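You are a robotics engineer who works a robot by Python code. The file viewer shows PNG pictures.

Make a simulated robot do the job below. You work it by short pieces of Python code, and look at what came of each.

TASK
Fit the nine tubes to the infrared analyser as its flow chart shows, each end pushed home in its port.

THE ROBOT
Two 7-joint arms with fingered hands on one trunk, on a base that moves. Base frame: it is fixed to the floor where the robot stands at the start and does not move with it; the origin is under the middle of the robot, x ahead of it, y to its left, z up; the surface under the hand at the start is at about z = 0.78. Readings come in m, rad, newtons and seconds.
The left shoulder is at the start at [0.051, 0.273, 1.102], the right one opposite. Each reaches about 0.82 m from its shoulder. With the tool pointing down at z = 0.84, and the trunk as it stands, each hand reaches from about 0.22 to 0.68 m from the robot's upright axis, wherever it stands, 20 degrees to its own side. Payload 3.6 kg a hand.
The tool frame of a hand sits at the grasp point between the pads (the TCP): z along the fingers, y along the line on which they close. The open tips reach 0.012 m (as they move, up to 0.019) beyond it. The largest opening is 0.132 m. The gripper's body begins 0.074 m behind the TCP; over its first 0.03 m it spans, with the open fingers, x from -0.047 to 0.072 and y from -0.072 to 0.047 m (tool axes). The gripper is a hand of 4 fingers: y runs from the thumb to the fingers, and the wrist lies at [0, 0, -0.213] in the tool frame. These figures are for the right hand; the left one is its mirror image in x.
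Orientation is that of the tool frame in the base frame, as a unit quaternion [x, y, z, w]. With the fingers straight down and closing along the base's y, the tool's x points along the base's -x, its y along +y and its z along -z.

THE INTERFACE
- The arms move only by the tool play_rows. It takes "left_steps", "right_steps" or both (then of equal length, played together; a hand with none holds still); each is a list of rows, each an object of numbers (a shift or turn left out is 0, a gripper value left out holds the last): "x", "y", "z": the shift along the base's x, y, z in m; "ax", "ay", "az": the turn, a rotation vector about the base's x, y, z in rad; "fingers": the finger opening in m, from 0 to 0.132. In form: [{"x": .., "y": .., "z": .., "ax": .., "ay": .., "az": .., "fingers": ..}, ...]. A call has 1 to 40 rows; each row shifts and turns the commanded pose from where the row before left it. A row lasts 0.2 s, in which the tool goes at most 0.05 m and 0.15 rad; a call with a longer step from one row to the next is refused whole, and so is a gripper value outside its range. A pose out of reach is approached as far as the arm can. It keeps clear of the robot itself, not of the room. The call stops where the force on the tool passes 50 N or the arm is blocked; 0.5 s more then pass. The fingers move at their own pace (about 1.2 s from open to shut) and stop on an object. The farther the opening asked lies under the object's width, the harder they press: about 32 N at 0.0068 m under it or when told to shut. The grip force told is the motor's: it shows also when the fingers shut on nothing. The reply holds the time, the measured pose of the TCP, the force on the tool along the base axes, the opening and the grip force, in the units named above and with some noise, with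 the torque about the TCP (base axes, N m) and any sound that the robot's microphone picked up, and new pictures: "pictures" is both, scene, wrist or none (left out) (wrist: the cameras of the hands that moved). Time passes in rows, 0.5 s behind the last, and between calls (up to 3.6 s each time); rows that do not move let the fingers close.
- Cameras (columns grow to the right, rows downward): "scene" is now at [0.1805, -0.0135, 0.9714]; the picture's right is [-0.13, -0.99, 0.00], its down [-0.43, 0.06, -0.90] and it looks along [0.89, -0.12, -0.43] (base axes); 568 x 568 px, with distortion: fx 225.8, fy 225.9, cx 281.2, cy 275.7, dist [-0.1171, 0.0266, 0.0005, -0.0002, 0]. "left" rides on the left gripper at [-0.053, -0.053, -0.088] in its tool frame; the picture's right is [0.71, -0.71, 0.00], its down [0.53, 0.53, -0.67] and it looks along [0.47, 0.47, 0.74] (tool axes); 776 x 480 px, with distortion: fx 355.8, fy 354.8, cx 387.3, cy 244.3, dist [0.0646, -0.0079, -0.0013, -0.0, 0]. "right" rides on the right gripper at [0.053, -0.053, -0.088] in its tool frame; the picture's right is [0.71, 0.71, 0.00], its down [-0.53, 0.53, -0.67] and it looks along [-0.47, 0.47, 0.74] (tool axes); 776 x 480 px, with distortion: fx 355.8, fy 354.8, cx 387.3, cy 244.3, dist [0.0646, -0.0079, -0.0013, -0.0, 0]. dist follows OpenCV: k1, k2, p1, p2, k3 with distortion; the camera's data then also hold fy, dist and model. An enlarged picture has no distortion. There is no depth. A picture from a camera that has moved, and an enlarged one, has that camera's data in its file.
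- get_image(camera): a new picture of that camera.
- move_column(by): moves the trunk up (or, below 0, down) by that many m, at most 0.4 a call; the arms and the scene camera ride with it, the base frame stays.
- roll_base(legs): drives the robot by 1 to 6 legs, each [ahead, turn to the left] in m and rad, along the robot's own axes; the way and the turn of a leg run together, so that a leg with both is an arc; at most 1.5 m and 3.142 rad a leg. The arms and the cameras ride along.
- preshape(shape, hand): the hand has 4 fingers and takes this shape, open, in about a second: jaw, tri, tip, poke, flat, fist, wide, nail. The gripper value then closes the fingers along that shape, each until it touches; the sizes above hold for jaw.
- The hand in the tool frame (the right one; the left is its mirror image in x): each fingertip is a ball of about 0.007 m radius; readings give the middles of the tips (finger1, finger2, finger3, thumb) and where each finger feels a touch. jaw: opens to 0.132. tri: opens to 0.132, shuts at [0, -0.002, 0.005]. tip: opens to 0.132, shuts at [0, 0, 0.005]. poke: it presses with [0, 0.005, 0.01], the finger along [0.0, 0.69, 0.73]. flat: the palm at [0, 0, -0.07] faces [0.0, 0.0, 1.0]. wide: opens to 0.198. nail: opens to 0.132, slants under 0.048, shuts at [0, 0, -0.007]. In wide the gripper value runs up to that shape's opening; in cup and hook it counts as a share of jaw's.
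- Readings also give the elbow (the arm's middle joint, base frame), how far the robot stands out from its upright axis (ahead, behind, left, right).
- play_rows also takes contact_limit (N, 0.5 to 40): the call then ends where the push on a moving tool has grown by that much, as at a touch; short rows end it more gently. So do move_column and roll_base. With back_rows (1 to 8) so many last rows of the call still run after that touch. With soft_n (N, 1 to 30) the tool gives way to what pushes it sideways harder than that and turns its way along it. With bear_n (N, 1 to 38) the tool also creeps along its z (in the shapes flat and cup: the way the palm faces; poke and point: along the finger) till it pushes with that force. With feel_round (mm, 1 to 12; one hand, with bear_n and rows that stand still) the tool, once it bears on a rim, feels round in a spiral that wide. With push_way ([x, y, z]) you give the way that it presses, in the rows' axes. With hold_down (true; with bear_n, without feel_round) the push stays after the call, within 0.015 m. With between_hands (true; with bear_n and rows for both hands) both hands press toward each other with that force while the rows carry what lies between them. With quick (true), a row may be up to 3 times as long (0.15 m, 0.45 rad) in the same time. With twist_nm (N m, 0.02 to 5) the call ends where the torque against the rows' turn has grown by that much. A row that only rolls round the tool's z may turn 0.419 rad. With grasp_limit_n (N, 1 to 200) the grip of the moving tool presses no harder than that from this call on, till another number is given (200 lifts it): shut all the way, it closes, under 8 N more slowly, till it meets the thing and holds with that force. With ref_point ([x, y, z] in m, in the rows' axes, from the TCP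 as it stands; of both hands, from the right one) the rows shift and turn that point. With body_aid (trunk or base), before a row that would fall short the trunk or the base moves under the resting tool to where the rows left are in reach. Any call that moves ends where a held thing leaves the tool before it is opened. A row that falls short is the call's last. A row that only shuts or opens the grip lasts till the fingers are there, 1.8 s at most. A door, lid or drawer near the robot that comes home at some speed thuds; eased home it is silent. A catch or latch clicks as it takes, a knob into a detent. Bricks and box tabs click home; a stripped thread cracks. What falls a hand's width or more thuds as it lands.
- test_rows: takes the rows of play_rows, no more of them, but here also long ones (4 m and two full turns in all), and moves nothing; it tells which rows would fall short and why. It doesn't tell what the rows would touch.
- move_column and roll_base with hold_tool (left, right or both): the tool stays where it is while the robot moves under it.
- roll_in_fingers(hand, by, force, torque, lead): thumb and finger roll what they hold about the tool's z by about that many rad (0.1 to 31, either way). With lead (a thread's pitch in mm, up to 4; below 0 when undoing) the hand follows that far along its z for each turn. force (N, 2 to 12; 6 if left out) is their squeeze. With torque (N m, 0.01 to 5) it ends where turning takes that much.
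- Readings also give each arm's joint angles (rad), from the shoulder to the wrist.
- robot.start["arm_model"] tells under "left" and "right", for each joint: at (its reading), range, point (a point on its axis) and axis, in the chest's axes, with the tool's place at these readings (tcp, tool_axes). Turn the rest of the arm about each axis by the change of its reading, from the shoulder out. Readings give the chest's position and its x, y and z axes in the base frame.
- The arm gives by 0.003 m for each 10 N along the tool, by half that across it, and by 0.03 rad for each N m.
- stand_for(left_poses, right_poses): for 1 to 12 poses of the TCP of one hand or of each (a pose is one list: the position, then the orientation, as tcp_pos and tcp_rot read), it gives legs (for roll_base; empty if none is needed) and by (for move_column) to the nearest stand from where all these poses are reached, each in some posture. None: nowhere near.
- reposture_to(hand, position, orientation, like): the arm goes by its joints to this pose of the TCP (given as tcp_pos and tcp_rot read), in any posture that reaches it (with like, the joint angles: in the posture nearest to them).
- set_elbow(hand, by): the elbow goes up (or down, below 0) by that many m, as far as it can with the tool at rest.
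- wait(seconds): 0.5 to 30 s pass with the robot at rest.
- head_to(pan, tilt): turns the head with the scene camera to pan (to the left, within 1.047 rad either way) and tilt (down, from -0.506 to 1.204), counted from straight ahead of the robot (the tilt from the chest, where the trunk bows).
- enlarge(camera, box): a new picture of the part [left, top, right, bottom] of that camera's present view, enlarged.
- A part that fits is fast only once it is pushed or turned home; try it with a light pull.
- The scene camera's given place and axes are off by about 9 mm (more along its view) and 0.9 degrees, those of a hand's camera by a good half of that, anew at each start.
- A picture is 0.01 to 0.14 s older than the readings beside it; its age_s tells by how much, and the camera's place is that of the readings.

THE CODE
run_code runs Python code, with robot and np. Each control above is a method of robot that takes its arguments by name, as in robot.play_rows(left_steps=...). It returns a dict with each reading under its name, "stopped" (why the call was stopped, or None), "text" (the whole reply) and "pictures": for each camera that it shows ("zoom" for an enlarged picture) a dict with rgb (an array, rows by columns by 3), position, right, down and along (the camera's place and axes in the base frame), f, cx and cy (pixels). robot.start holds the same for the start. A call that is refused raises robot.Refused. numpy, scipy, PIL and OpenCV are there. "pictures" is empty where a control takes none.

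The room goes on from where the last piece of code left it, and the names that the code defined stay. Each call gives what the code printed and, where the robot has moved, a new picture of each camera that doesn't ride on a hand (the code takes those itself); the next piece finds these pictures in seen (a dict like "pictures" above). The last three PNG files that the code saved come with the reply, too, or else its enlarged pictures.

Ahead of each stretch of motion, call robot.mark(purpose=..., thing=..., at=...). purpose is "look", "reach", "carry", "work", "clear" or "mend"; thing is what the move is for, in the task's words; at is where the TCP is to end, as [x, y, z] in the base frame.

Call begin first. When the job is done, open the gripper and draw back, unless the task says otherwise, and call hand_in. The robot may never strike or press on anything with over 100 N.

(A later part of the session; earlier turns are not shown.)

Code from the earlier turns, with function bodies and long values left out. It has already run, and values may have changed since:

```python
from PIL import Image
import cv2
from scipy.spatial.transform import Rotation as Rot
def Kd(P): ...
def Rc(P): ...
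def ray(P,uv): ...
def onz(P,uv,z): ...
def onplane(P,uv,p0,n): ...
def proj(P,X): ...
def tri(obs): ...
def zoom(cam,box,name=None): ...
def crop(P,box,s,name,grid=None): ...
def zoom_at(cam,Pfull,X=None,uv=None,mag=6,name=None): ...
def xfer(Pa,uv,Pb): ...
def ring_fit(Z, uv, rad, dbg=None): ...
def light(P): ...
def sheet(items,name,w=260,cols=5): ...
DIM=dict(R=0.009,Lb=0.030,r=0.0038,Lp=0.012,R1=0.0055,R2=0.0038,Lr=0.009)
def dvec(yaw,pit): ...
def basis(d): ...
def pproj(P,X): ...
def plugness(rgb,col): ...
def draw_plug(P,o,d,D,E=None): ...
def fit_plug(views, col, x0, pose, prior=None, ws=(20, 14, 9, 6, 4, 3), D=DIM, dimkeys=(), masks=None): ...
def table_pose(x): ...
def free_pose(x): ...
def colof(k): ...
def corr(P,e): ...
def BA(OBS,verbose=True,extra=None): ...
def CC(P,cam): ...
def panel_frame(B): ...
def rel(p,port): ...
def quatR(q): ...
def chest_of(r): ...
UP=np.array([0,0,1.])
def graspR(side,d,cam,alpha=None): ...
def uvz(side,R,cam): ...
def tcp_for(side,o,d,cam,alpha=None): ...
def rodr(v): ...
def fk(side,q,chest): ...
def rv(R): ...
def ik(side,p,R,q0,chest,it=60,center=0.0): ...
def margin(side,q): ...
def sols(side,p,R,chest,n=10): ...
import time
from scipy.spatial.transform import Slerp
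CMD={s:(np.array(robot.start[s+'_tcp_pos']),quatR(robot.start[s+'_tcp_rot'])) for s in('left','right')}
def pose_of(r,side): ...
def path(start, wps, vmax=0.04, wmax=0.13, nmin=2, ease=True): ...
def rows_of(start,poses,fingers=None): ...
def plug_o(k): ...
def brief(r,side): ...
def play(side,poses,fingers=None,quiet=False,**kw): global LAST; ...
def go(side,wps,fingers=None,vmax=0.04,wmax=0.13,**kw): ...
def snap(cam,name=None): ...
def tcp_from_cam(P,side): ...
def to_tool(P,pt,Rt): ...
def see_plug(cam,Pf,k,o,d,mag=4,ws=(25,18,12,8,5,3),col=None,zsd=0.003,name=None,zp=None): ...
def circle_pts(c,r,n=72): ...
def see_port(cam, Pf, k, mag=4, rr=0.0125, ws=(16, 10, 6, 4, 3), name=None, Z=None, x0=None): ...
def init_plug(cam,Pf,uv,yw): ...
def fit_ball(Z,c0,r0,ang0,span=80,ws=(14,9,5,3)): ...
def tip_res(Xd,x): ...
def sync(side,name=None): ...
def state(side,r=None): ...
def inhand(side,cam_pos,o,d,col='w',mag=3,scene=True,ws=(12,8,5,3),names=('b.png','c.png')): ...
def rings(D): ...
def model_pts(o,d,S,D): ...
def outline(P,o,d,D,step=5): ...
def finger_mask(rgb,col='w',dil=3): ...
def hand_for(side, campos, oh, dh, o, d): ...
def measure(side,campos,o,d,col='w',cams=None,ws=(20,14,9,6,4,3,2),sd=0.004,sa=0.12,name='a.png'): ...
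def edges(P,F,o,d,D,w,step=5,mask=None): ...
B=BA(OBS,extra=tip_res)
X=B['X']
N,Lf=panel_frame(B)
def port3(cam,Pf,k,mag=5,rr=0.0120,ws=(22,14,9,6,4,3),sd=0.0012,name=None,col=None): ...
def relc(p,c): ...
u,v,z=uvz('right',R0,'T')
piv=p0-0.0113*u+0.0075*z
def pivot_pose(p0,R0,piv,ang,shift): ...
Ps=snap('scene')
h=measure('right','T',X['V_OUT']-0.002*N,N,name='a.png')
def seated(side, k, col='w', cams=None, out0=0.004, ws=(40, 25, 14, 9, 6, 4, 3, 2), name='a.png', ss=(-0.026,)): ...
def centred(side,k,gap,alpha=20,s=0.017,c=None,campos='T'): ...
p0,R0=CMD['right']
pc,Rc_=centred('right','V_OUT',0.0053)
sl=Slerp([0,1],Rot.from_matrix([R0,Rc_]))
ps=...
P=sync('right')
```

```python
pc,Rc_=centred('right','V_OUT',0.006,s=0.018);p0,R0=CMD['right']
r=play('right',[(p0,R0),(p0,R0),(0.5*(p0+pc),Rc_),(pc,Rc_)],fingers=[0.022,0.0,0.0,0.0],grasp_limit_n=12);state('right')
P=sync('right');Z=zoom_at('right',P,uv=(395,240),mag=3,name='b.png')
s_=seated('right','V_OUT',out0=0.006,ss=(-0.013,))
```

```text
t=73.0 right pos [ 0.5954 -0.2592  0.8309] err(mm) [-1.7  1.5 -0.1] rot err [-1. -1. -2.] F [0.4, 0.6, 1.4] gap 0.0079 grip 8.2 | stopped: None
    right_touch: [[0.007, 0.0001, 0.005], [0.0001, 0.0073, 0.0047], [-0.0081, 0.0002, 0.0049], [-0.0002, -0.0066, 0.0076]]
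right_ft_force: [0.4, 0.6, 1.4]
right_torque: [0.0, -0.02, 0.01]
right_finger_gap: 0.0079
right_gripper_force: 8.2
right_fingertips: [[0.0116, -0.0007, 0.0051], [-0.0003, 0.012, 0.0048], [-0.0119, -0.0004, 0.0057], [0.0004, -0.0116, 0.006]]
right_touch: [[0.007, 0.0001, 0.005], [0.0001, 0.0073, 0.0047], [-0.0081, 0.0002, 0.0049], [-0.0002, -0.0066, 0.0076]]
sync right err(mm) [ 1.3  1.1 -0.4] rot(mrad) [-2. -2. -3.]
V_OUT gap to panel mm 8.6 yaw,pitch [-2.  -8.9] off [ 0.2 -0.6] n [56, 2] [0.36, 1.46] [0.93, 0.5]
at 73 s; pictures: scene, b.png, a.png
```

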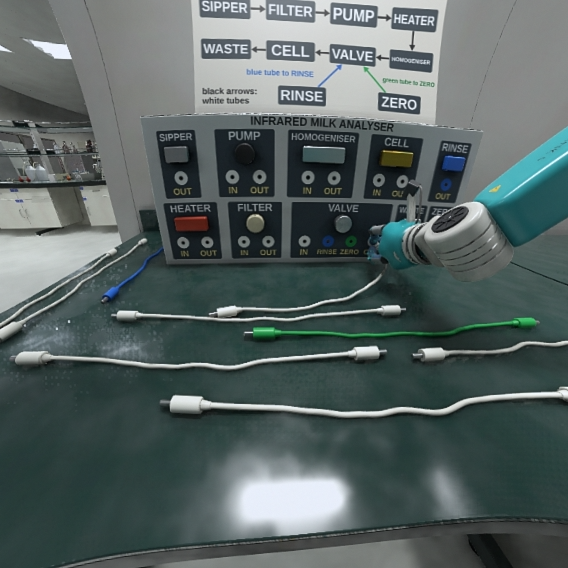

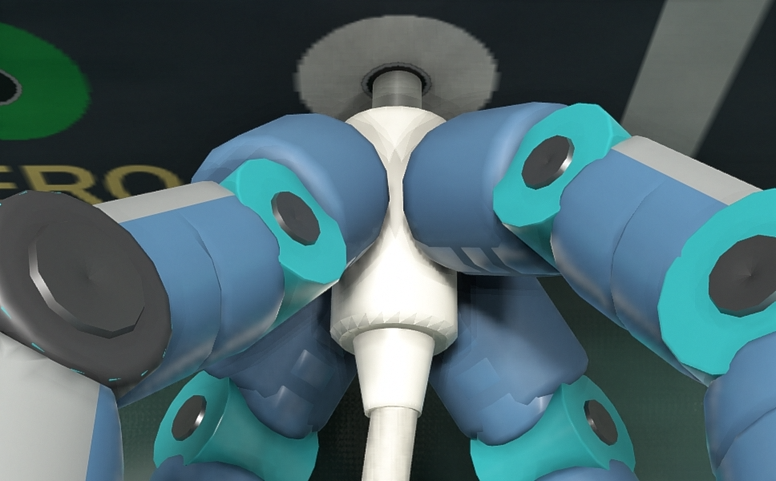

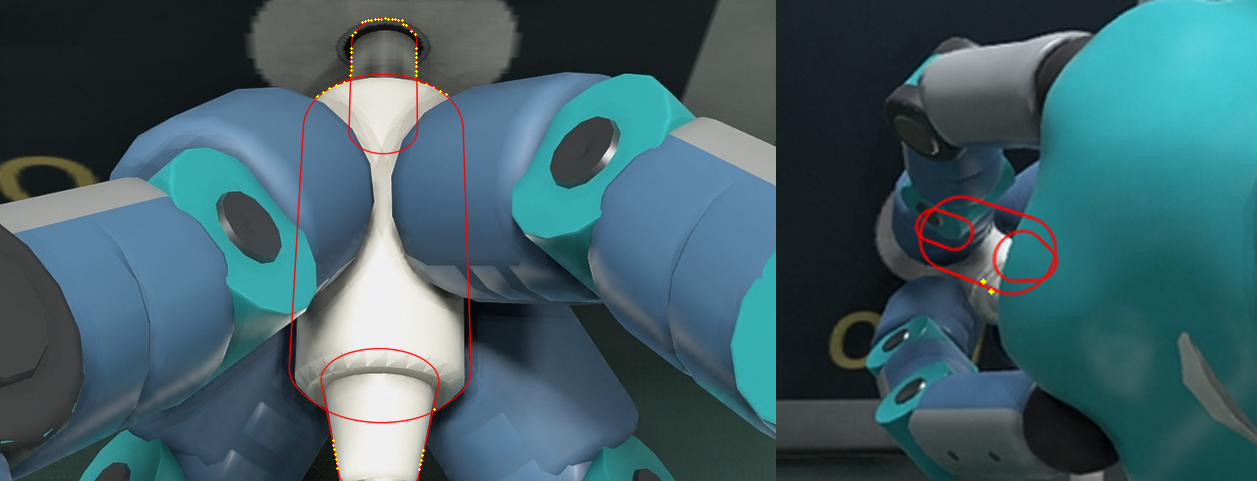

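```python
p0,R0=CMD['right'];pc,Rc_=centred('right','V_OUT',0.0,s=0.018)
lat=(pc-p0)-((pc-p0)@N)*N;print((pc-p0)@N,lat)
r=play('right',[(p0+N*a+lat*0.5,R0) for a in(0.002,0.004,0.0055,0.007,0.0085)],contact_limit=15);state('right')
print([l for l in r['text'].split('\n') if not l.startswith(('left','right'))])
P=snap('right');Z=zoom_at('right',P,uv=(395,240),mag=3,name='b.png');print((tcp_from_cam(P,'right')[0]-p0)@N)
```

```text
0.004733701979690758 [-0.0001 -0.0012  0.0004]
t=74.5 right pos [ 0.6051 -0.2604  0.8316] err(mm) [-1.7  0.3  0.7] rot err [2. 0. 2.] F [-1.4, 1.6, 2.1] gap 0.0089 grip 10.9 | stopped: None
    right_touch: [[0.0068, 0.0005, 0.0061], [0.0006, 0.0084, 0.0037], [-0.0074, 0.0003, 0.0051], [0.0007, -0.0069, 0.0062]]
    heard: snap
right_ft_force: [-1.4, 1.6, 2.1]
right_torque: [0.0, -0.02, 0.01]
right_finger_gap: 0.0089
right_gripper_force: 10.9
right_fingertips: [[0.0116, -0.0007, 0.0051], [-0.0003, 0.012, 0.0048], [-0.011, 0.0006, 0.0057], [-0.0008, -0.0113, 0.0051]]
right_touch: [[0.0068, 0.0005, 0.0061], [0.0006, 0.0084, 0.0037], [-0.0074, 0.0003, 0.0051], [0.0007, -0.0069, 0.0062]]
['time: 74.5', 'trunk travel left (down, up): [-0.349, 0.327]', 'robot x, y, heading: [-0.0008, 0.0002, 0.0]', 'stands out: [0.623, 0.25, 0.386, 0.504]', 'chest position: [0.0147, 0.0007, 1.0708]', 'chest axes: [[0.9979, 0.0, -0.0644], [0.0, 1.0, -0.0002], [0.0644, 0.0002, 0.9979]]', 'head pan, tilt: [-0.131, 0.447]', 'heard: snap']
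0.006405625265358444
at 74 s; pictures: scene, b.png
```

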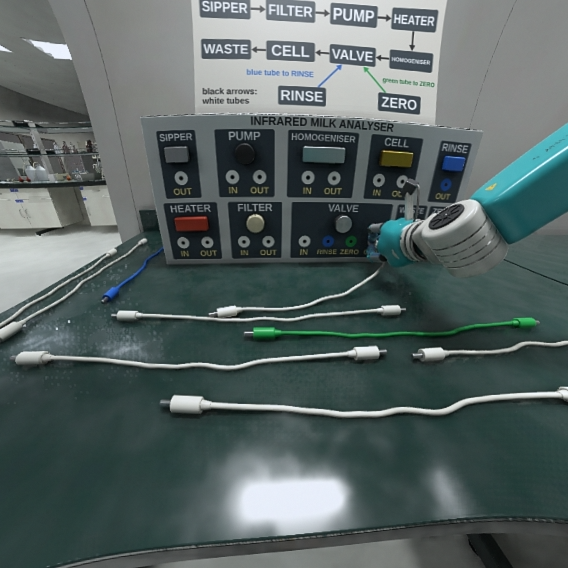

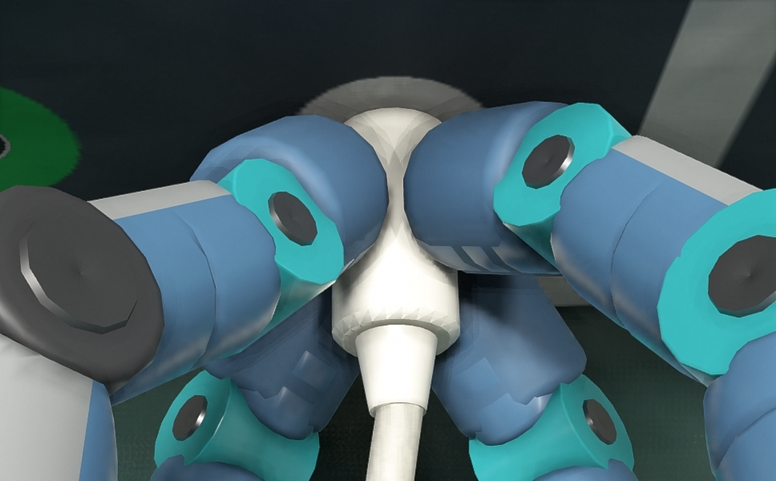

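```python
p0,R0=CMD['right']
r=play('right',[(p0-N*a,R0) for a in(0.002,0.004,0.006)],contact_limit=4);state('right')
P=snap('right');Z=zoom_at('right',P,uv=(395,240),mag=3,name='b.png');print((tcp_from_cam(P,'right')[0]-p0)@N)
```

```text
t=75.6 right pos [ 0.6048 -0.2604  0.8315] err(mm) [ 3.9 -0.1  0.6] rot err [ 1.  1. -0.] F [1.0, 0.9, 1.9] gap 0.0089 grip 12.0 | stopped: stopped in row 3 (right hand): the force on the tool changed by as much as was asked; the commanded pose now lies on the row's line, as far along as the tool got
    right_touch: [[0.0066, 0.0, 0.0056], [-0.0002, 0.0079, 0.0041], [-0.0071, 0.0005, 0.0044], [0.0, -0.0069, 0.006]]
right_ft_force: [1.0, 0.9, 1.9]
right_torque: [0.0, -0.02, 0.03]
right_finger_gap: 0.0089
right_gripper_force: 12.0
right_fingertips: [[0.0116, -0.0007, 0.0051], [-0.0003, 0.012, 0.0048], [-0.011, 0.0006, 0.0057], [-0.0008, -0.0113, 0.0051]]
right_touch: [[0.0066, 0.0, 0.0056], [-0.0002, 0.0079, 0.0041], [-0.0071, 0.0005, 0.0044], [0.0, -0.0069, 0.006]]
-0.00241087786432175
at 76 s; pictures: scene, b.png
```

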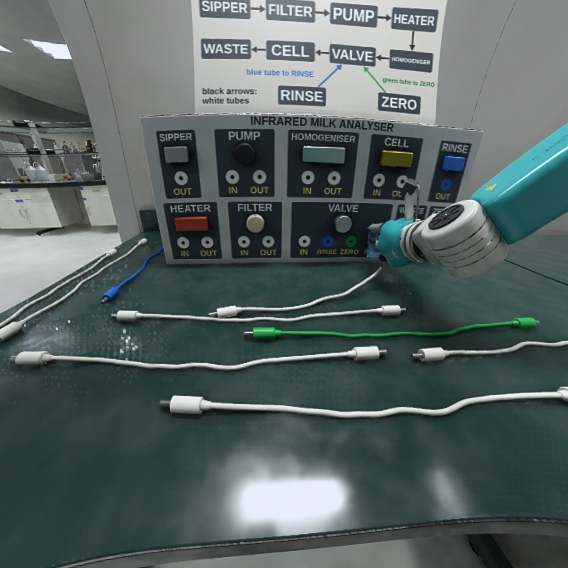

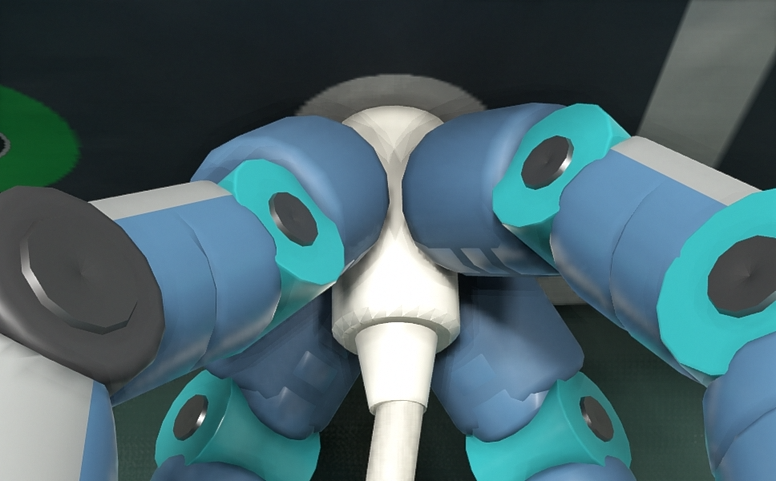

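```python
def topview(name='a.png',box=(0.2,0.72,-0.65,0.45),res=0.001,Ps=None,mag=2):
    # bench seen from above, warped from enlarged scene pictures
    Ps=Ps or snap('scene');xs=np.arange(box[1],box[0],-res);ys=np.arange(box[3],box[2],-res)
    G=np.stack(np.meshgrid(xs,ys,indexing='ij'),-1).reshape(-1,2);G=np.c_[G,np.full(len(G),0.784)]
    Pc=CC(Ps,'scene');uv=proj(Pc,G).reshape(len(xs),len(ys),2).astype(np.float32)
    out=cv2.remap(Ps['rgb'],uv[...,0],uv[...,1],cv2.INTER_CUBIC)
    for bx in ((0,220,190,410),(190,220,380,410),(378,220,568,410),(0,378,190,568),(190,378,380,568),(378,378,568,568)):
        Z=CC(zoom('scene',bx),'scene');uz=pproj(Z,G).reshape(len(xs),len(ys),2).astype(np.float32)
        m=(uz.min(2)>1)&(uz.max(2)<566);w=cv2.remap(Z['rgb'],uz[...,0],uz[...,1],cv2.INTER_LINEAR);out[m]=w[m]
    for x in np.arange(np.ceil(box[0]*10)/10,box[1],0.1):
        j=int((box[1]-x)/res);out[j,::4]=(255,255,0);cv2.putText(out,'%.1f'%x,(2,j-2),0,0.4,(255,255,0),1)
    for y in np.arange(np.ceil(box[2]*10)/10,box[3],0.1):
        j=int((box[3]-y)/res);out[::4,j]=(255,255,0);cv2.putText(out,'%.1f'%y,(j+2,out.shape[0]-4),0,0.4,(255,255,0),1)
    Image.fromarray(out).save(name);return out
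topview('a.png')
Ps=snap('scene');B['zp']
f=see_plug('scene',Ps,'T5L',*init_plug('scene',Ps,(226,312),np.radians(105)),mag=6,name='b.png',ws=(20,14,9,6,4,3),zsd=0.001)
```

```text
Traceback (most recent call last):
  File "code44", line 16, in <module>
    topview('a.png')
    ~~~~~~~^^^^^^^^^
  File "code44", line 12, in topview
    j=int((box[1]-x)/res);out[j,::4]=(255,255,0);cv2.putText(out,'%.1f'%x,(2,j-2),0,0.4,(255,255,0),1)
                          ~~~^^^^^^^
IndexError: index 520 is out of bounds for axis 0 with size 520
at 76 s; pictures: 249_zoom.png, 250_zoom.png, 251_zoom.png
```

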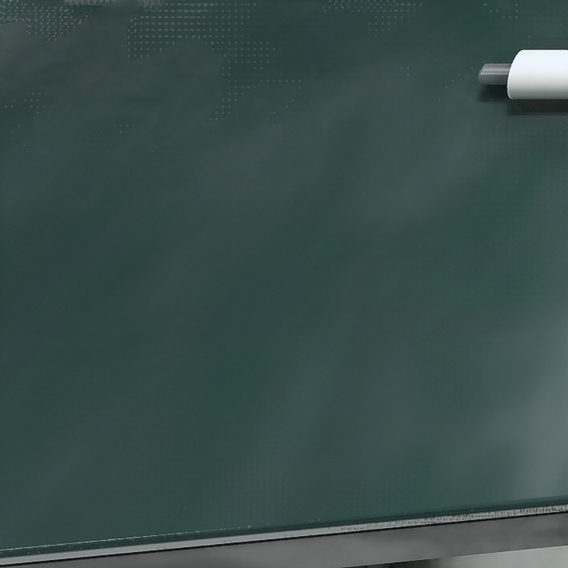

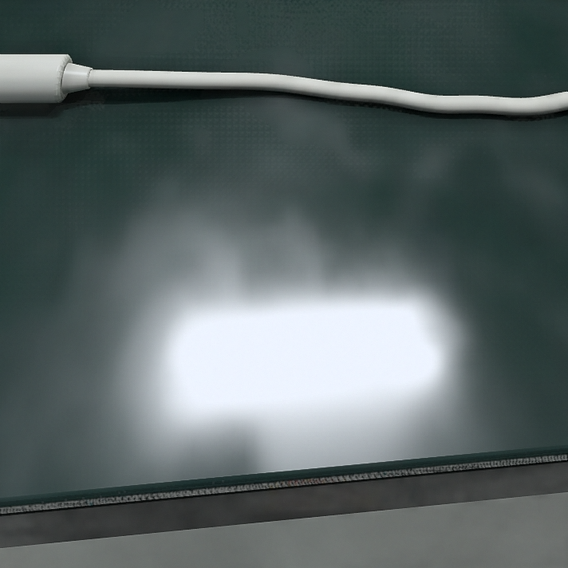

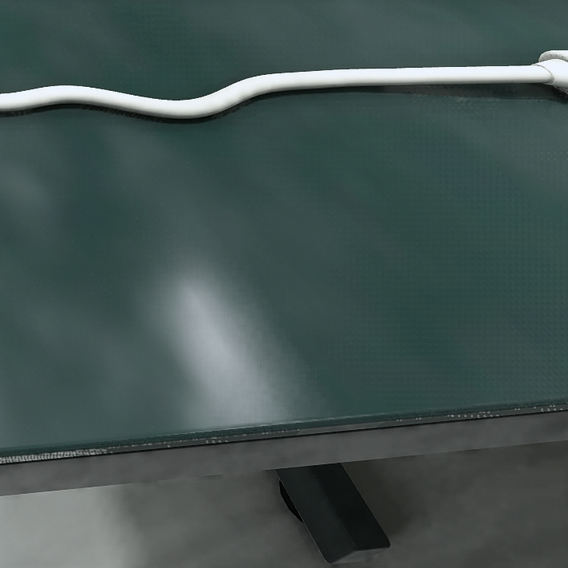

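```python
def topview(name='a.png',box=(0.205,0.725,-0.655,0.445),res=0.001,Ps=None):
    Ps=Ps or snap('scene');xs=np.arange(box[1],box[0],-res);ys=np.arange(box[3],box[2],-res)
    G=np.stack(np.meshgrid(xs,ys,indexing='ij'),-1).reshape(-1,2);G=np.c_[G,np.full(len(G),0.784)]
    Pc=CC(Ps,'scene');uv=proj(Pc,G).reshape(len(xs),len(ys),2).astype(np.float32)
    out=cv2.remap(Ps['rgb'],uv[...,0],uv[...,1],cv2.INTER_CUBIC)
    for bx in ((0,220,190,410),(190,220,380,410),(378,220,568,410)):
        Z=CC(zoom('scene',bx),'scene');uz=pproj(Z,G).reshape(len(xs),len(ys),2).astype(np.float32)
        m=(uz.min(2)>1)&(uz.max(2)<566);w=cv2.remap(Z['rgb'],uz[...,0],uz[...,1],cv2.INTER_LINEAR);out[m]=w[m]
    for x in np.arange(np.ceil(box[0]*10)/10,box[1],0.1):
        j=min(int((box[1]-x)/res),len(xs)-1);out[j,::4]=(255,255,0);cv2.putText(out,'%.1f'%x,(2,j-2),0,0.4,(255,255,0),1)
    for y in np.arange(np.ceil(box[2]*10)/10,box[3],0.1):
        j=min(int((box[3]-y)/res),len(ys)-1);out[::4,j]=(255,255,0);cv2.putText(out,'%.1f'%y,(j+2,out.shape[0]-4),0,0.4,(255,255,0),1)
    Image.fromarray(out).save(name);return out
topview('a.png')
Ps=snap('scene')
f=see_plug('scene',Ps,'T5L',*init_plug('scene',Ps,(226,312),np.radians(100)),mag=6,name='b.png',ws=(20,14,9,6,4,3),zsd=0.001)
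```

```text
T5L o [0.4568 0.0459 0.7867] yaw,pitch [102.9  -0.1] [0.26] [0.88] moved(mm) [-1.3 -1.4  0.4]
at 76 s; pictures: a.png, b.png
```

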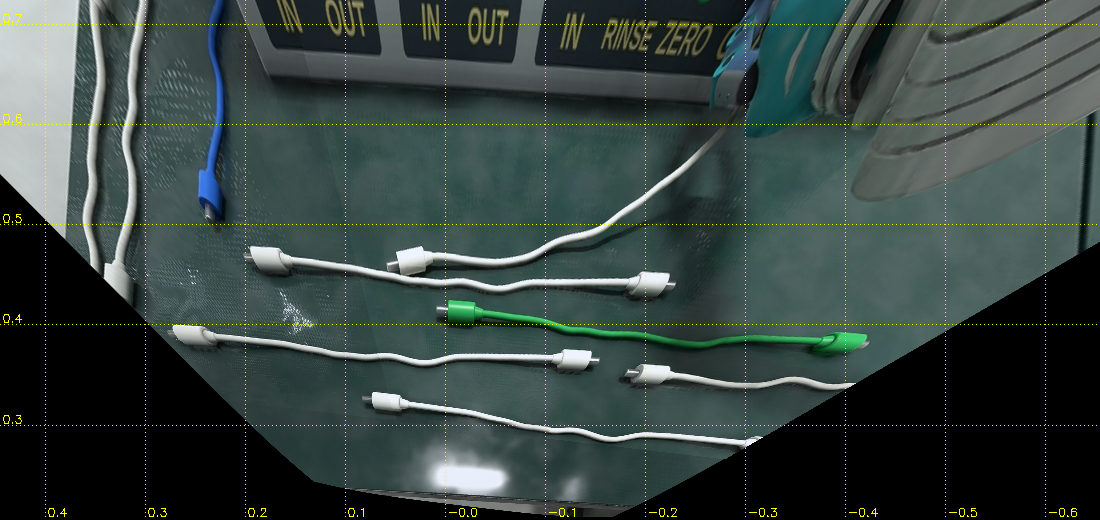

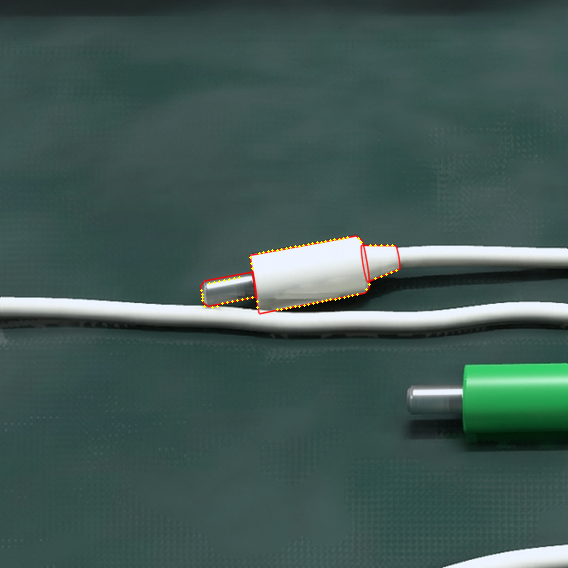

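```python
ALPHA=np.radians(40);A_PIN=0.0155;Z_PIN=0.006;S_PIN=0.0225;ZP=0.7864
def slerp(Ra,Rb,t): return Slerp([0,1],Rot.from_matrix([Ra,Rb]))(t).as_matrix()
def release(side,back=0.02,up=0.02):
    p0,R0=CMD[side]
    return [(p0,R0),(p0-N*back*0.25,R0),(p0-N*back*0.7+UP*up*0.3,R0),(p0-N*back+UP*up,R0)]
oL,dL=f['o'].copy(),dvec(f['x'][3],0);oL[2]=ZP
pg,Rg=tcp_for('right',oL,dL,'T')
P=sync('right')
robot.mark(purpose='clear',thing='white tube, end in VALVE OUT',at=(CMD['right'][0]-0.025*N+0.025*UP).tolist())
ps=release('right',0.025,0.025);r=play('right',ps,fingers=0.045,grasp_limit_n=5)
s_=seated('right','V_OUT',out0=0.0,ss=(-0.013,),cams=['scene'],ws=(10,6,4,3),name='b.png')
hov=pg-0.02*dL+[0.008,0,0.035]
robot.mark(purpose='reach',thing='white tube, end for CELL IN',at=pg.tolist())
p0,R0=CMD['right']
ps=path(CMD['right'],[(np.array([0.52,-0.17,0.885]),slerp(R0,Rg,0.45)),(hov,Rg)])
print(len(ps),robot.test_rows(right_steps=rows_of(CMD['right'],ps))['text'])
r=play('right',ps,fingers=0.055);print(r['right_joint angles'])
P=sync('right','a.png')
f=see_plug('right',P,'T5L',oL,dL,mag=3,name='c.png',ws=(20,14,9,6,4,3),zp=ZP)
```

```text
sync right err(mm) [-0.3  0.6  1.4] rot(mrad) [-1. -0. -1.]
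t=77.9 right pos [ 0.5788 -0.2612  0.8558] err(mm) [-0.7 -2.9 -2.1] rot err [1. 0. 1.] F [0.3, -0.7, -0.6] gap 0.0449 grip 0.0 | stopped: None
V_OUT gap to panel mm -3.33 yaw,pitch [3.7 1.7] off [ 0.2 -0.1] n [24] [0.63] [0.71]
17 every row is in reach
right fingertips at the last pose, as now bent (base frame): [[0.489, 0.03, 0.848], [0.494, 0.005, 0.816], [0.455, -0.005, 0.817], [0.449, 0.02, 0.848]]
t=81.7 right pos [0.4723 0.0085 0.8357] err(mm) [-0.8 -1.2 -1.4] rot err [ 0. -2.  4.] F [-0.5, 0.1, -0.2] gap 0.0548 grip 0.1 | stopped: None
[1.506, 0.695, -1.613, 1.471, -0.621, 0.702, -2.089]
sync right err(mm) [-0.9 -0.  -0.8] rot(mrad) [ 4. -2.  4.]
T5L o [0.4575 0.0468 0.7861] yaw,pitch [102.8  -0.1] [0.11] [0.95] moved(mm) [ 0.7  0.9 -0.3]
at 82 s; pictures: scene, b.png, a.png, c.png
```

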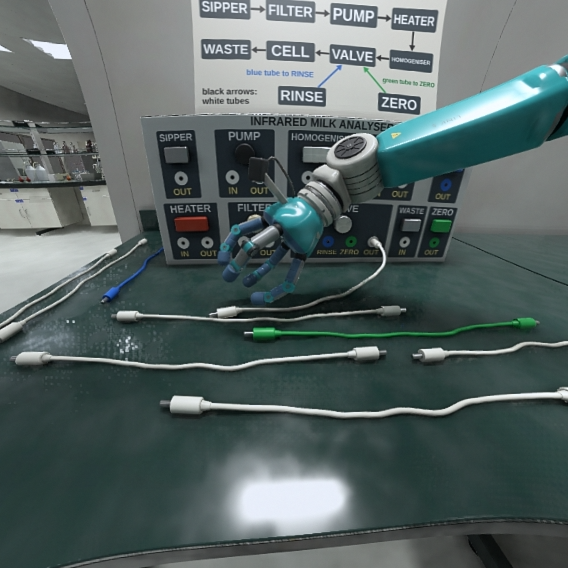

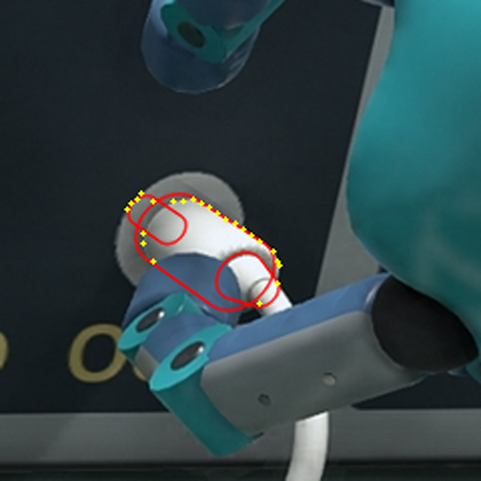

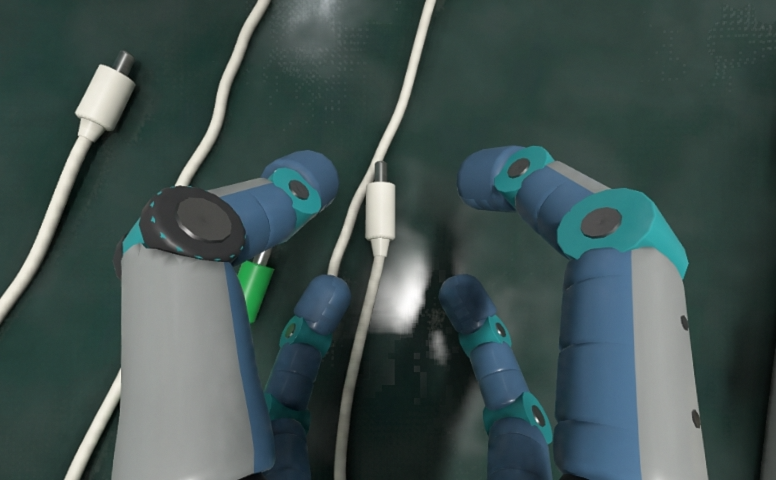

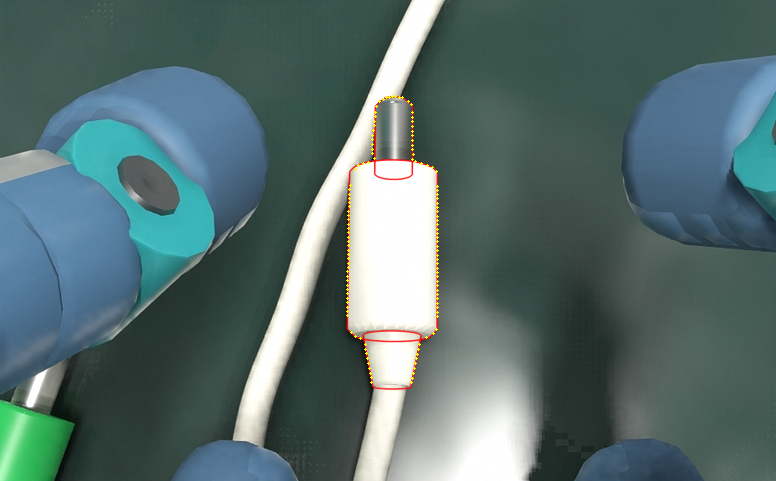

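```python
def a_of(g): return (g/2+0.0084)/2**.5
def pad_pose(side,o,d,g,s=None,v=0.,h=0.003,alpha=None,campos='T'):
    # hand pose with the middle of the two lower pads s behind the plug's face, v to its left, h over its axis
    s=S_PIN if s is None else s;R=graspR(side,d,campos,alpha);u,vv,z=uvz(side,R,campos)
    return np.array(o)-s*np.array(d)+v*vv+h*UP+a_of(g)*u-0.0048*z,R
oL,dL=f['o'].copy(),dvec(f['x'][3],0);oL[2]=ZP
W=[(0.055,0.045,-0.0125,0.016),(0.055,0.045,-0.0125,0.008),(0.055,0.045,-0.0125,0.004),(0.055,0.043,-0.007,0.0035),(0.055,0.040,-0.001,0.0035),(0.055,0.033,0.003,0.0035),(0.055,0.025,0.003,0.0035),(0.045,0.0225,0.001,0.004),(0.036,0.0225,0,0.004)]
ps=[pad_pose('right',oL,dL,g,s,v,h_) for g,s,v,h_ in W]
r=play('right',ps,fingers=[w[0] for w in W],contact_limit=6);state('right')
P=sync('right','a.png')
f=see_plug('right',P,'T5L',oL,dL,mag=3,name='c.png',ws=(20,14,9,6,4,3),zp=ZP)
```

```text
t=84.8 right pos [0.4604 0.0302 0.8067] err(mm) [-0.3 -2.7 -1.1] rot err [-9.  7. -2.] F [-0.4, -0.8, 1.8] gap 0.0402 grip 0.0 | stopped: None
right_ft_force: [-0.4, -0.8, 1.8]
right_torque: [-0.05, 0.09, 0.01]
right_finger_gap: 0.0402
right_gripper_force: 0.0
right_fingertips: [[0.0267, 0.0005, 0.0048], [-0.0003, 0.0265, 0.0048], [-0.0243, -0.0001, 0.0055], [0.0, -0.0262, 0.0051]]
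sync right err(mm) [-0.5 -1.1 -1.5] rot(mrad) [-8.  3. -3.]
T5L o [0.4565 0.046  0.7847] yaw,pitch [95.9  0.2] [0.11] [0.87] moved(mm) [-1.  -0.8 -1.7]
at 85 s; pictures: scene, a.png, c.png
```

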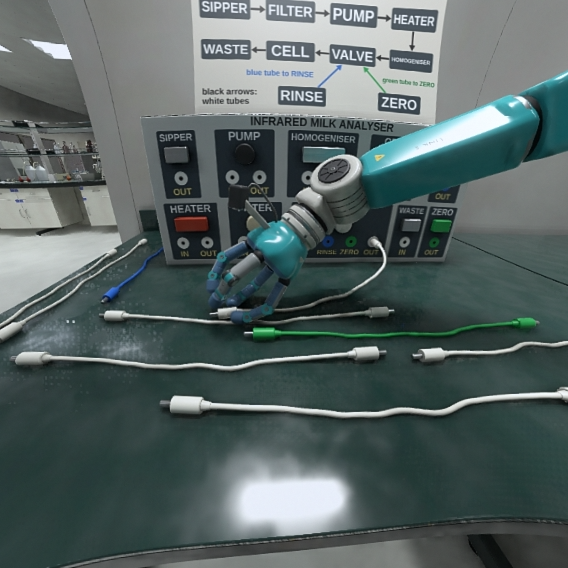

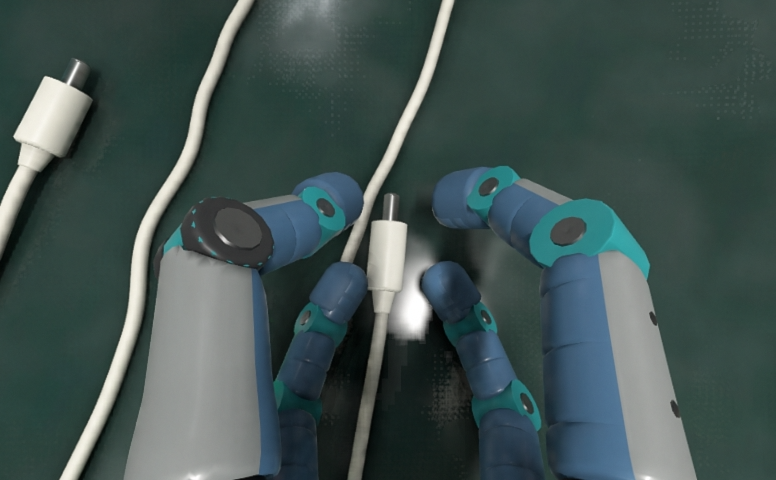

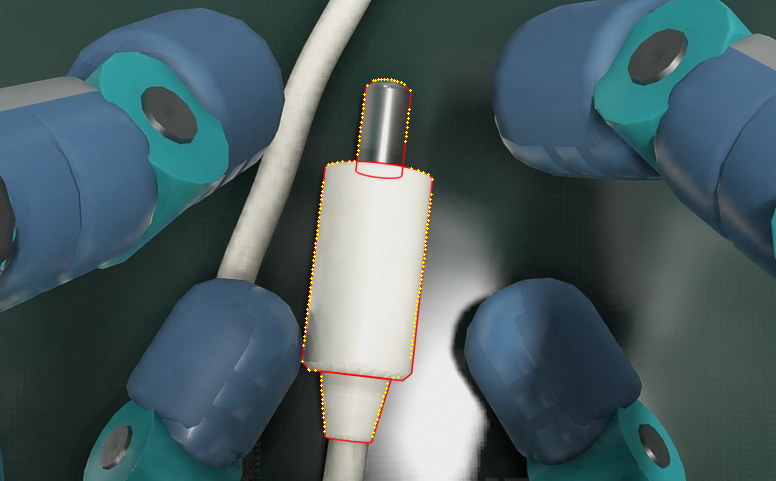

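```python
oL,dL=f['o'].copy(),dvec(f['x'][3],0);oL[2]=ZP
W=[(0.036,0.0225,0,0.007),(0.036,0.0225,0,0.005),(0.032,0.0225,0,0.0025),(0.027,0.0225,0,0.0015)]
ps=[pad_pose('right',oL,dL,g,s,v,h_) for g,s,v,h_ in W]
ps.append(pad_pose('right',oL,dL,0.025,0.0225,0,0.0015));ps.append(ps[-1])
r=play('right',ps,fingers=[w[0] for w in W]+[0.022,0.0],grasp_limit_n=5);state('right')
h=measure('right','T',oL+[0,0,0.002],dL,name='a.png')
```

```text
t=92.5 right pos [0.4583 0.029  0.8038] err(mm) [ 0.  -0.4  1.5] rot err [ 3. -3.  0.] F [-0.2, 0.0, -0.4] gap 0.0232 grip 4.7 | stopped: None
    right_touch: [-, [-0.004, 0.0143, 0.0072], [-0.0134, 0.0051, 0.0093], -]
right_ft_force: [-0.2, 0.0, -0.4]
right_torque: [0.01, -0.02, -0.03]
right_finger_gap: 0.0232
right_gripper_force: 4.7
right_fingertips: [[0.0106, 0.0005, 0.0023], [-0.0003, 0.0157, 0.0043], [-0.0154, -0.0005, 0.0042], [-0.0004, -0.0137, 0.0026]]
right_touch: [-, [-0.004, 0.0143, 0.0072], [-0.0134, 0.0051, 0.0093], -]
plug o [0.457  0.0479 0.7858] yaw,pitch [95.1 -2.7] n [93, 43, 22] [0.22, 0.28, 0.42] [0.96, 1.0, 0.95] | in hand u,v,z [-3.2 -0.5 23.3] alpha 37.1 yaw -0.8
at 95 s; pictures: scene, a.png
```

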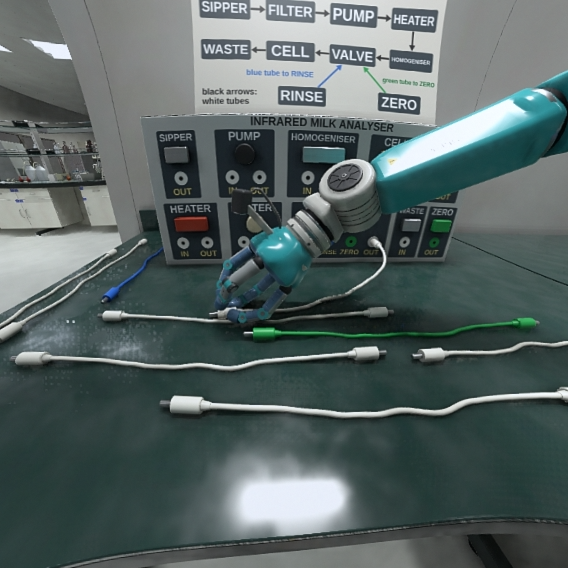

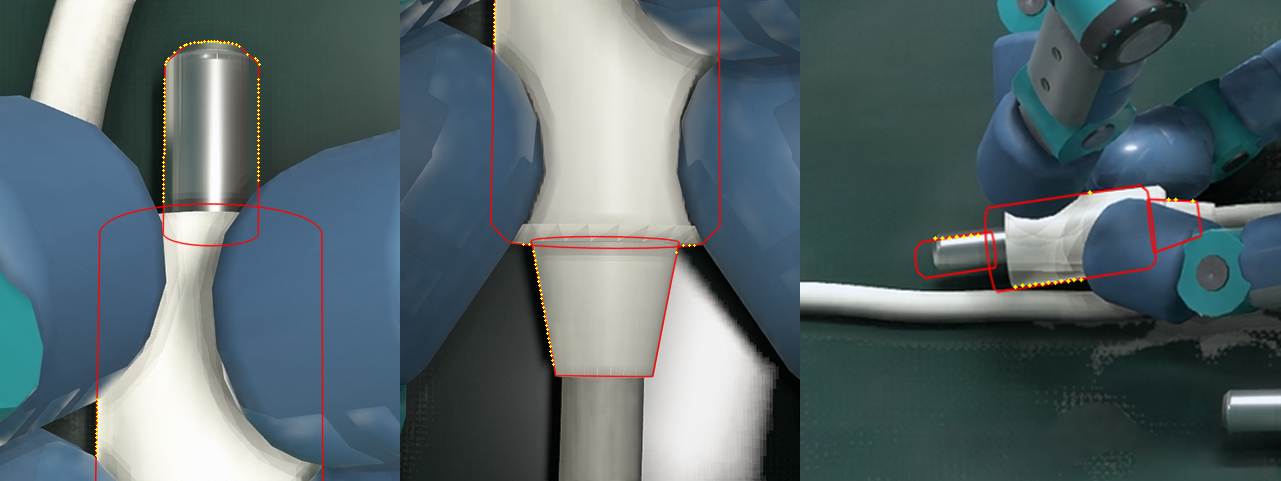

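```python
def measure(side,campos,o,d,col='w',cams=None,ws=(20,14,9,6,4,3,2),sd=0.004,sa=0.12,name='a.png'):
    cams=cams or [side];Zs=[];Ms=[];Pf={};tag=[]
    for c in cams:
        Pf[c]=snap(c)
        for s_ in ([0.001,-0.024] if c==side else [-0.008]):
            Z=zoom_at(c,Pf[c],uv=proj(CC(Pf[c],c),o+s_*d),mag=6);Zs.append(CC(Z,c));Ms.append(finger_mask(Z['rgb'],col,4 if c==side else 1));tag.append(c)
    pt,Rt=tcp_from_cam(Pf[side] if side in Pf else snap(side),side);yw=np.arctan2(d[1],d[0]);pit=np.arcsin(d[2])
    f=fit_plug(Zs,col,np.r_[o,yw,pit],free_pose,prior=lambda x:np.r_[(x[:3]-o)/sd,(x[3]-yw)/sa,(x[4]-pit)/sa],ws=ws,masks=Ms)
    u,v,z=uvz(side,Rt,campos);q=f['o']-pt;M=np.stack([u,v,z],1);dh=f['d']@M;qh=q@M;al=np.arctan2(dh[0],dh[2])
    f.update(pt=pt,Rt=Rt,oh=q@Rt,dh=f['d']@Rt,alpha=al,Zs=Zs,Pf=Pf,tip=f['o']+DIM['Lp']*f['d'])
    du,dz=qh[0]+0.0118,qh[2]-0.005
    print('plug o',f['o'],'yaw,pitch',np.degrees(f['x'][3:]).round(1),'n',[len(e[0]) for e in f['Es']],f['med'],f['inl'],'| in hand u,v,z',(qh*1000).round(1),'alpha',np.degrees(al).round(1),'yaw',np.degrees(np.arcsin(dh[1])).round(1),'s %.1f n %.1f'%(1000*(du*np.sin(al)+dz*np.cos(al)),1000*(-du*np.cos(al)+dz*np.sin(al))))
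    ims=[]
    for c,Z,E in zip(tag,Zs,f['Es']):
        im=draw_plug(Z,f['o'],f['d'],DIM,E[1]);ims.append(im[:,188:588] if c==side else cv2.resize(im[144:424,144:424],(481,481)))
    if 'scene' not in cams:
        Ps=snap('scene');uv=proj(CC(Ps,'scene'),f['o']-0.008*f['d'])
        if 0<uv[0]<568 and 0<uv[1]<568:
            Z=CC(zoom_at('scene',Ps,uv=uv,mag=6),'scene');im=draw_plug(Z,f['o'],f['d'],DIM);uv=pproj(Z,f['o']-0.008*f['d'])[0].astype(int).clip(0,567)
            ims.append(cv2.resize(np.pad(im,((160,160),(160,160),(0,0)))[uv[1]:uv[1]+320,uv[0]:uv[0]+320],(481,481),interpolation=cv2.INTER_CUBIC))
    if name: Image.fromarray(np.hstack(ims)).save(name)
    return f
def remeasure(side,h,col='w',**kw):
    pt,Rt=tcp_from_cam(snap(side),side);return measure(side,'T',pt+Rt@h['oh'],Rt@h['dh'],col=col,**kw)
h=measure('right','T',h['o'],h['d'],name=None)
CMD['right']=(h['pt'],h['Rt']);p0,R0=CMD['right']
dd=dvec(B['yaw'],np.radians(4));pp,Rp=hand_for('right','T',h['oh'],h['dh'],X['CELL_IN']-0.022*N-0.012*dd,dd)
robot.mark(purpose='carry',thing='white tube, end for CELL IN',at=pp.tolist())
ps=path(CMD['right'],[(p0+[0.001,-0.003,0.03],R0),(np.array([0.49,-0.10,0.925]),slerp(R0,Rp,0.5)),(pp-0.03*N+[0,0.02,0],slerp(R0,Rp,0.92)),(pp,Rp)],vmax=0.028,wmax=0.11)
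print(len(ps),robot.test_rows(right_steps=rows_of(CMD['right'],ps))['text'])
r=play('right',ps);state('right')
P=snap('right','b.png');h=remeasure('right',h)
g=port3('right',P,'CELL_IN',name='c.png');print('tip rel seen port',relc(h['tip'],g['c'])*1000)
```

```text
plug o [0.457  0.0478 0.7853] yaw,pitch [95.   2.4] n [93, 69] [0.12, 0.31] [1.0, 0.99] | in hand u,v,z [-3.6 -0.5 23.6] alpha 42.3 yaw -0.8 s 19.2 n 6.4
19 every row is in reach
right fingertips at the last pose, as now bent (base frame): [[0.583, -0.26, 0.975], [0.573, -0.263, 0.959], [0.573, -0.241, 0.96], [0.586, -0.243, 0.977]]
t=105.6 right pos [ 0.5758 -0.2518  0.9693] err(mm) [-0.4 -2.7 -1.4] rot err [-2. -4.  0.] F [-0.2, 0.2, 0.4] gap 0.0232 grip 4.6 | stopped: None
    right_touch: [-, [-0.0032, 0.014, 0.0099], [-0.0119, 0.0041, 0.0095], -]
right_ft_force: [-0.2, 0.2, 0.4]
right_torque: [-0.01, -0.01, 0.0]
right_finger_gap: 0.0232
right_gripper_force: 4.6
right_fingertips: [[0.0106, 0.0005, 0.0023], [-0.0003, 0.0157, 0.0043], [-0.0146, 0.0002, 0.0031], [-0.0004, -0.0137, 0.0026]]
right_touch: [-, [-0.0032, 0.014, 0.0099], [-0.0119, 0.0041, 0.0095], -]
plug o [ 0.5941 -0.2539  0.9571] yaw,pitch [-4.4  4.6] n [30, 36] [0.47, 1.28] [0.93, 0.61] | in hand u,v,z [-0.1 -0.7 20.8] alpha 42.6 yaw -1.7 s 19.5 n 2.1
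CELL_IN seen off (out,left,up) mm [0.79 0.14 1.42] inliers 108 med 0.47
tip rel seen port [19.3421 -3.6374  2.5034]
at 112 s; pictures: scene, b.png, a.png, c.png
```

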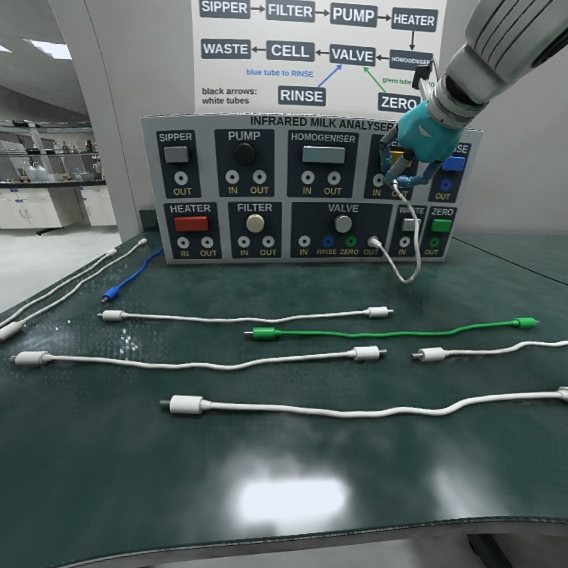

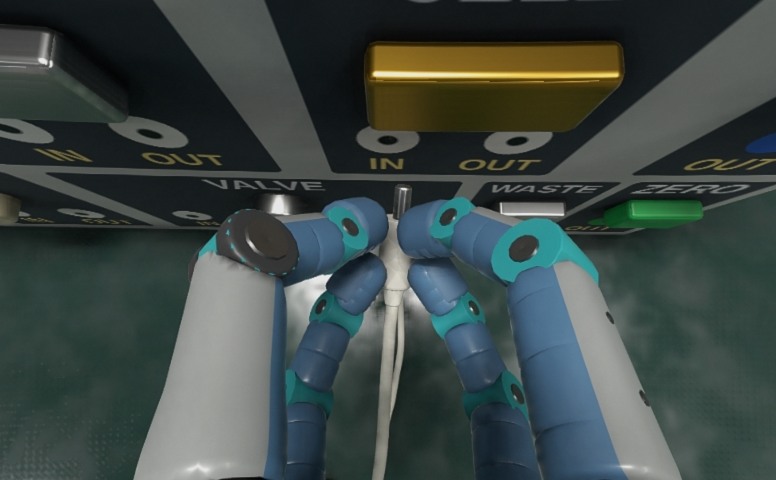

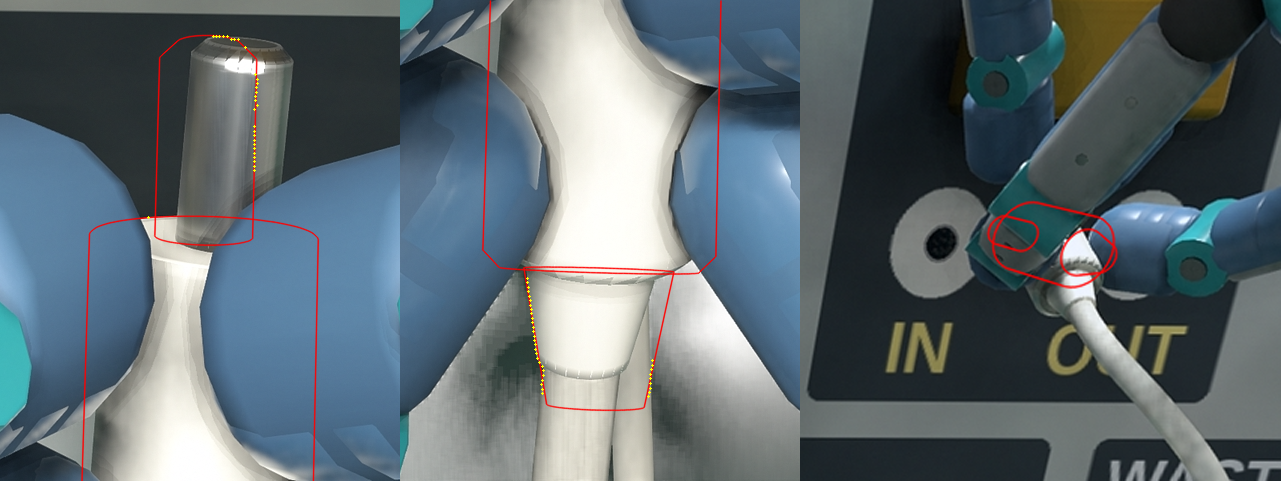

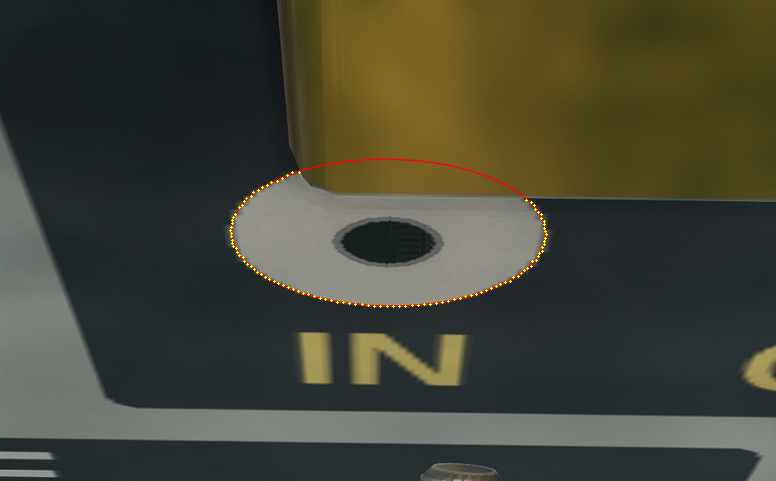

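```python
def score_fit(f,Zs):
    s=0
    for P,(O,E,wt) in zip(Zs,f['Es']):
        if len(O):
            e=((pproj(P,model_pts(f['o'],f['d'],O[:,:3],DIM))-E)*O[:,3:5]).sum(1);s+=(wt*np.exp(-0.5*(e/0.7)**2)).sum()
    return s
def measure2(side,o,d,col='w',dp=(0,10,20),dy=(0,),name='a.png',scene=False):
    Pf=snap(side);Zs=[];Ms=[];pt,Rt=tcp_from_cam(Pf,side)
    for s_ in (0.001,-0.024):
        Z=zoom_at(side,Pf,uv=proj(CC(Pf,side),o+s_*d),mag=6);Zs.append(CC(Z,side));Ms.append(finger_mask(Z['rgb'],col,4))
    Ps=snap('scene');uv=proj(CC(Ps,'scene'),o-0.008*d);Zsc=CC(zoom_at('scene',Ps,uv=uv,mag=6),'scene') if (0<uv[0]<568 and 0<uv[1]<568) else None
    yw=np.arctan2(d[1],d[0]);pit=np.arcsin(d[2]);piv=o-0.019*d;res=[]
    for a in dp:
        for b in dy:
            d1=dvec(yw+np.radians(b),pit+np.radians(a));o1=piv+0.019*d1
            try: f=fit_plug(Zs,col,np.r_[o1,yw+np.radians(b),pit+np.radians(a)],free_pose,prior=lambda x:np.r_[(x[:3]-0.019*dvec(x[3],x[4])-piv)/0.003,(x[3]-yw)/0.3,(x[4]-pit)/0.5],ws=(26,16,9,5,3,2),masks=Ms)
            except Exception as e: continue
            res.append((score_fit(f,Zs),f))
    res.sort(key=lambda t:-t[0]);f=res[0][1];print('starts',[(round(s),np.degrees(g['x'][3:]).round(1).tolist()) for s,g in res])
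    u,v,z=uvz(side,Rt,'T');q=f['o']-pt;M=np.stack([u,v,z],1);dh=f['d']@M;qh=q@M;al=np.arctan2(dh[0],dh[2])
    f.update(pt=pt,Rt=Rt,oh=q@Rt,dh=f['d']@Rt,alpha=al,Zs=Zs,Pf=Pf,tip=f['o']+DIM['Lp']*f['d'],Zsc=Zsc)
    du,dz=qh[0]+0.0118,qh[2]-0.005
    print('plug o',f['o'],'yaw,pitch',np.degrees(f['x'][3:]).round(1),'n',[len(e[0]) for e in f['Es']],f['med'],f['inl'],'| in hand u,v,z',(qh*1000).round(1),'alpha',np.degrees(al).round(1),'yaw',np.degrees(np.arcsin(dh[1])).round(1),'s %.1f n %.1f'%(1000*(du*np.sin(al)+dz*np.cos(al)),1000*(-du*np.cos(al)+dz*np.sin(al))))
    ims=[draw_plug(Z,f['o'],f['d'],DIM,E[1])[:,188:588] for Z,E in zip(Zs,f['Es'])]
    if Zsc is not None:
        im=draw_plug(Zsc,f['o'],f['d'],DIM);uv=pproj(Zsc,f['o']-0.008*f['d'])[0].astype(int).clip(0,567)
        ims.append(cv2.resize(np.pad(im,((130,130),(130,130),(0,0)))[uv[1]:uv[1]+260,uv[0]:uv[0]+260],(481,481),interpolation=cv2.INTER_CUBIC))
    if name: Image.fromarray(np.hstack(ims)).save(name)
    return f
t0=time.time();h=measure2('right',h['o']-[0,0,0.004],h['d'],dp=(10,20,30),dy=(-5,));print(time.time()-t0)
print('tip rel seen port',relc(h['tip'],g['c'])*1000)
```

```text
starts [(97, [-8.0, 28.5]), (97, [-8.0, 28.5]), (97, [-8.0, 28.5])]
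plug o [ 0.593  -0.255   0.9598] yaw,pitch [-8.  28.5] n [86, 38] [0.14, 0.32] [0.95, 0.89] | in hand u,v,z [ 1.3 -1.8 18.3] alpha 66.7 yaw -4.7 s 17.3 n 7.0
20.341414213180542
tip rel seen port [21.8455 -5.4435  9.983 ]
at 116 s; pictures: a.png
```

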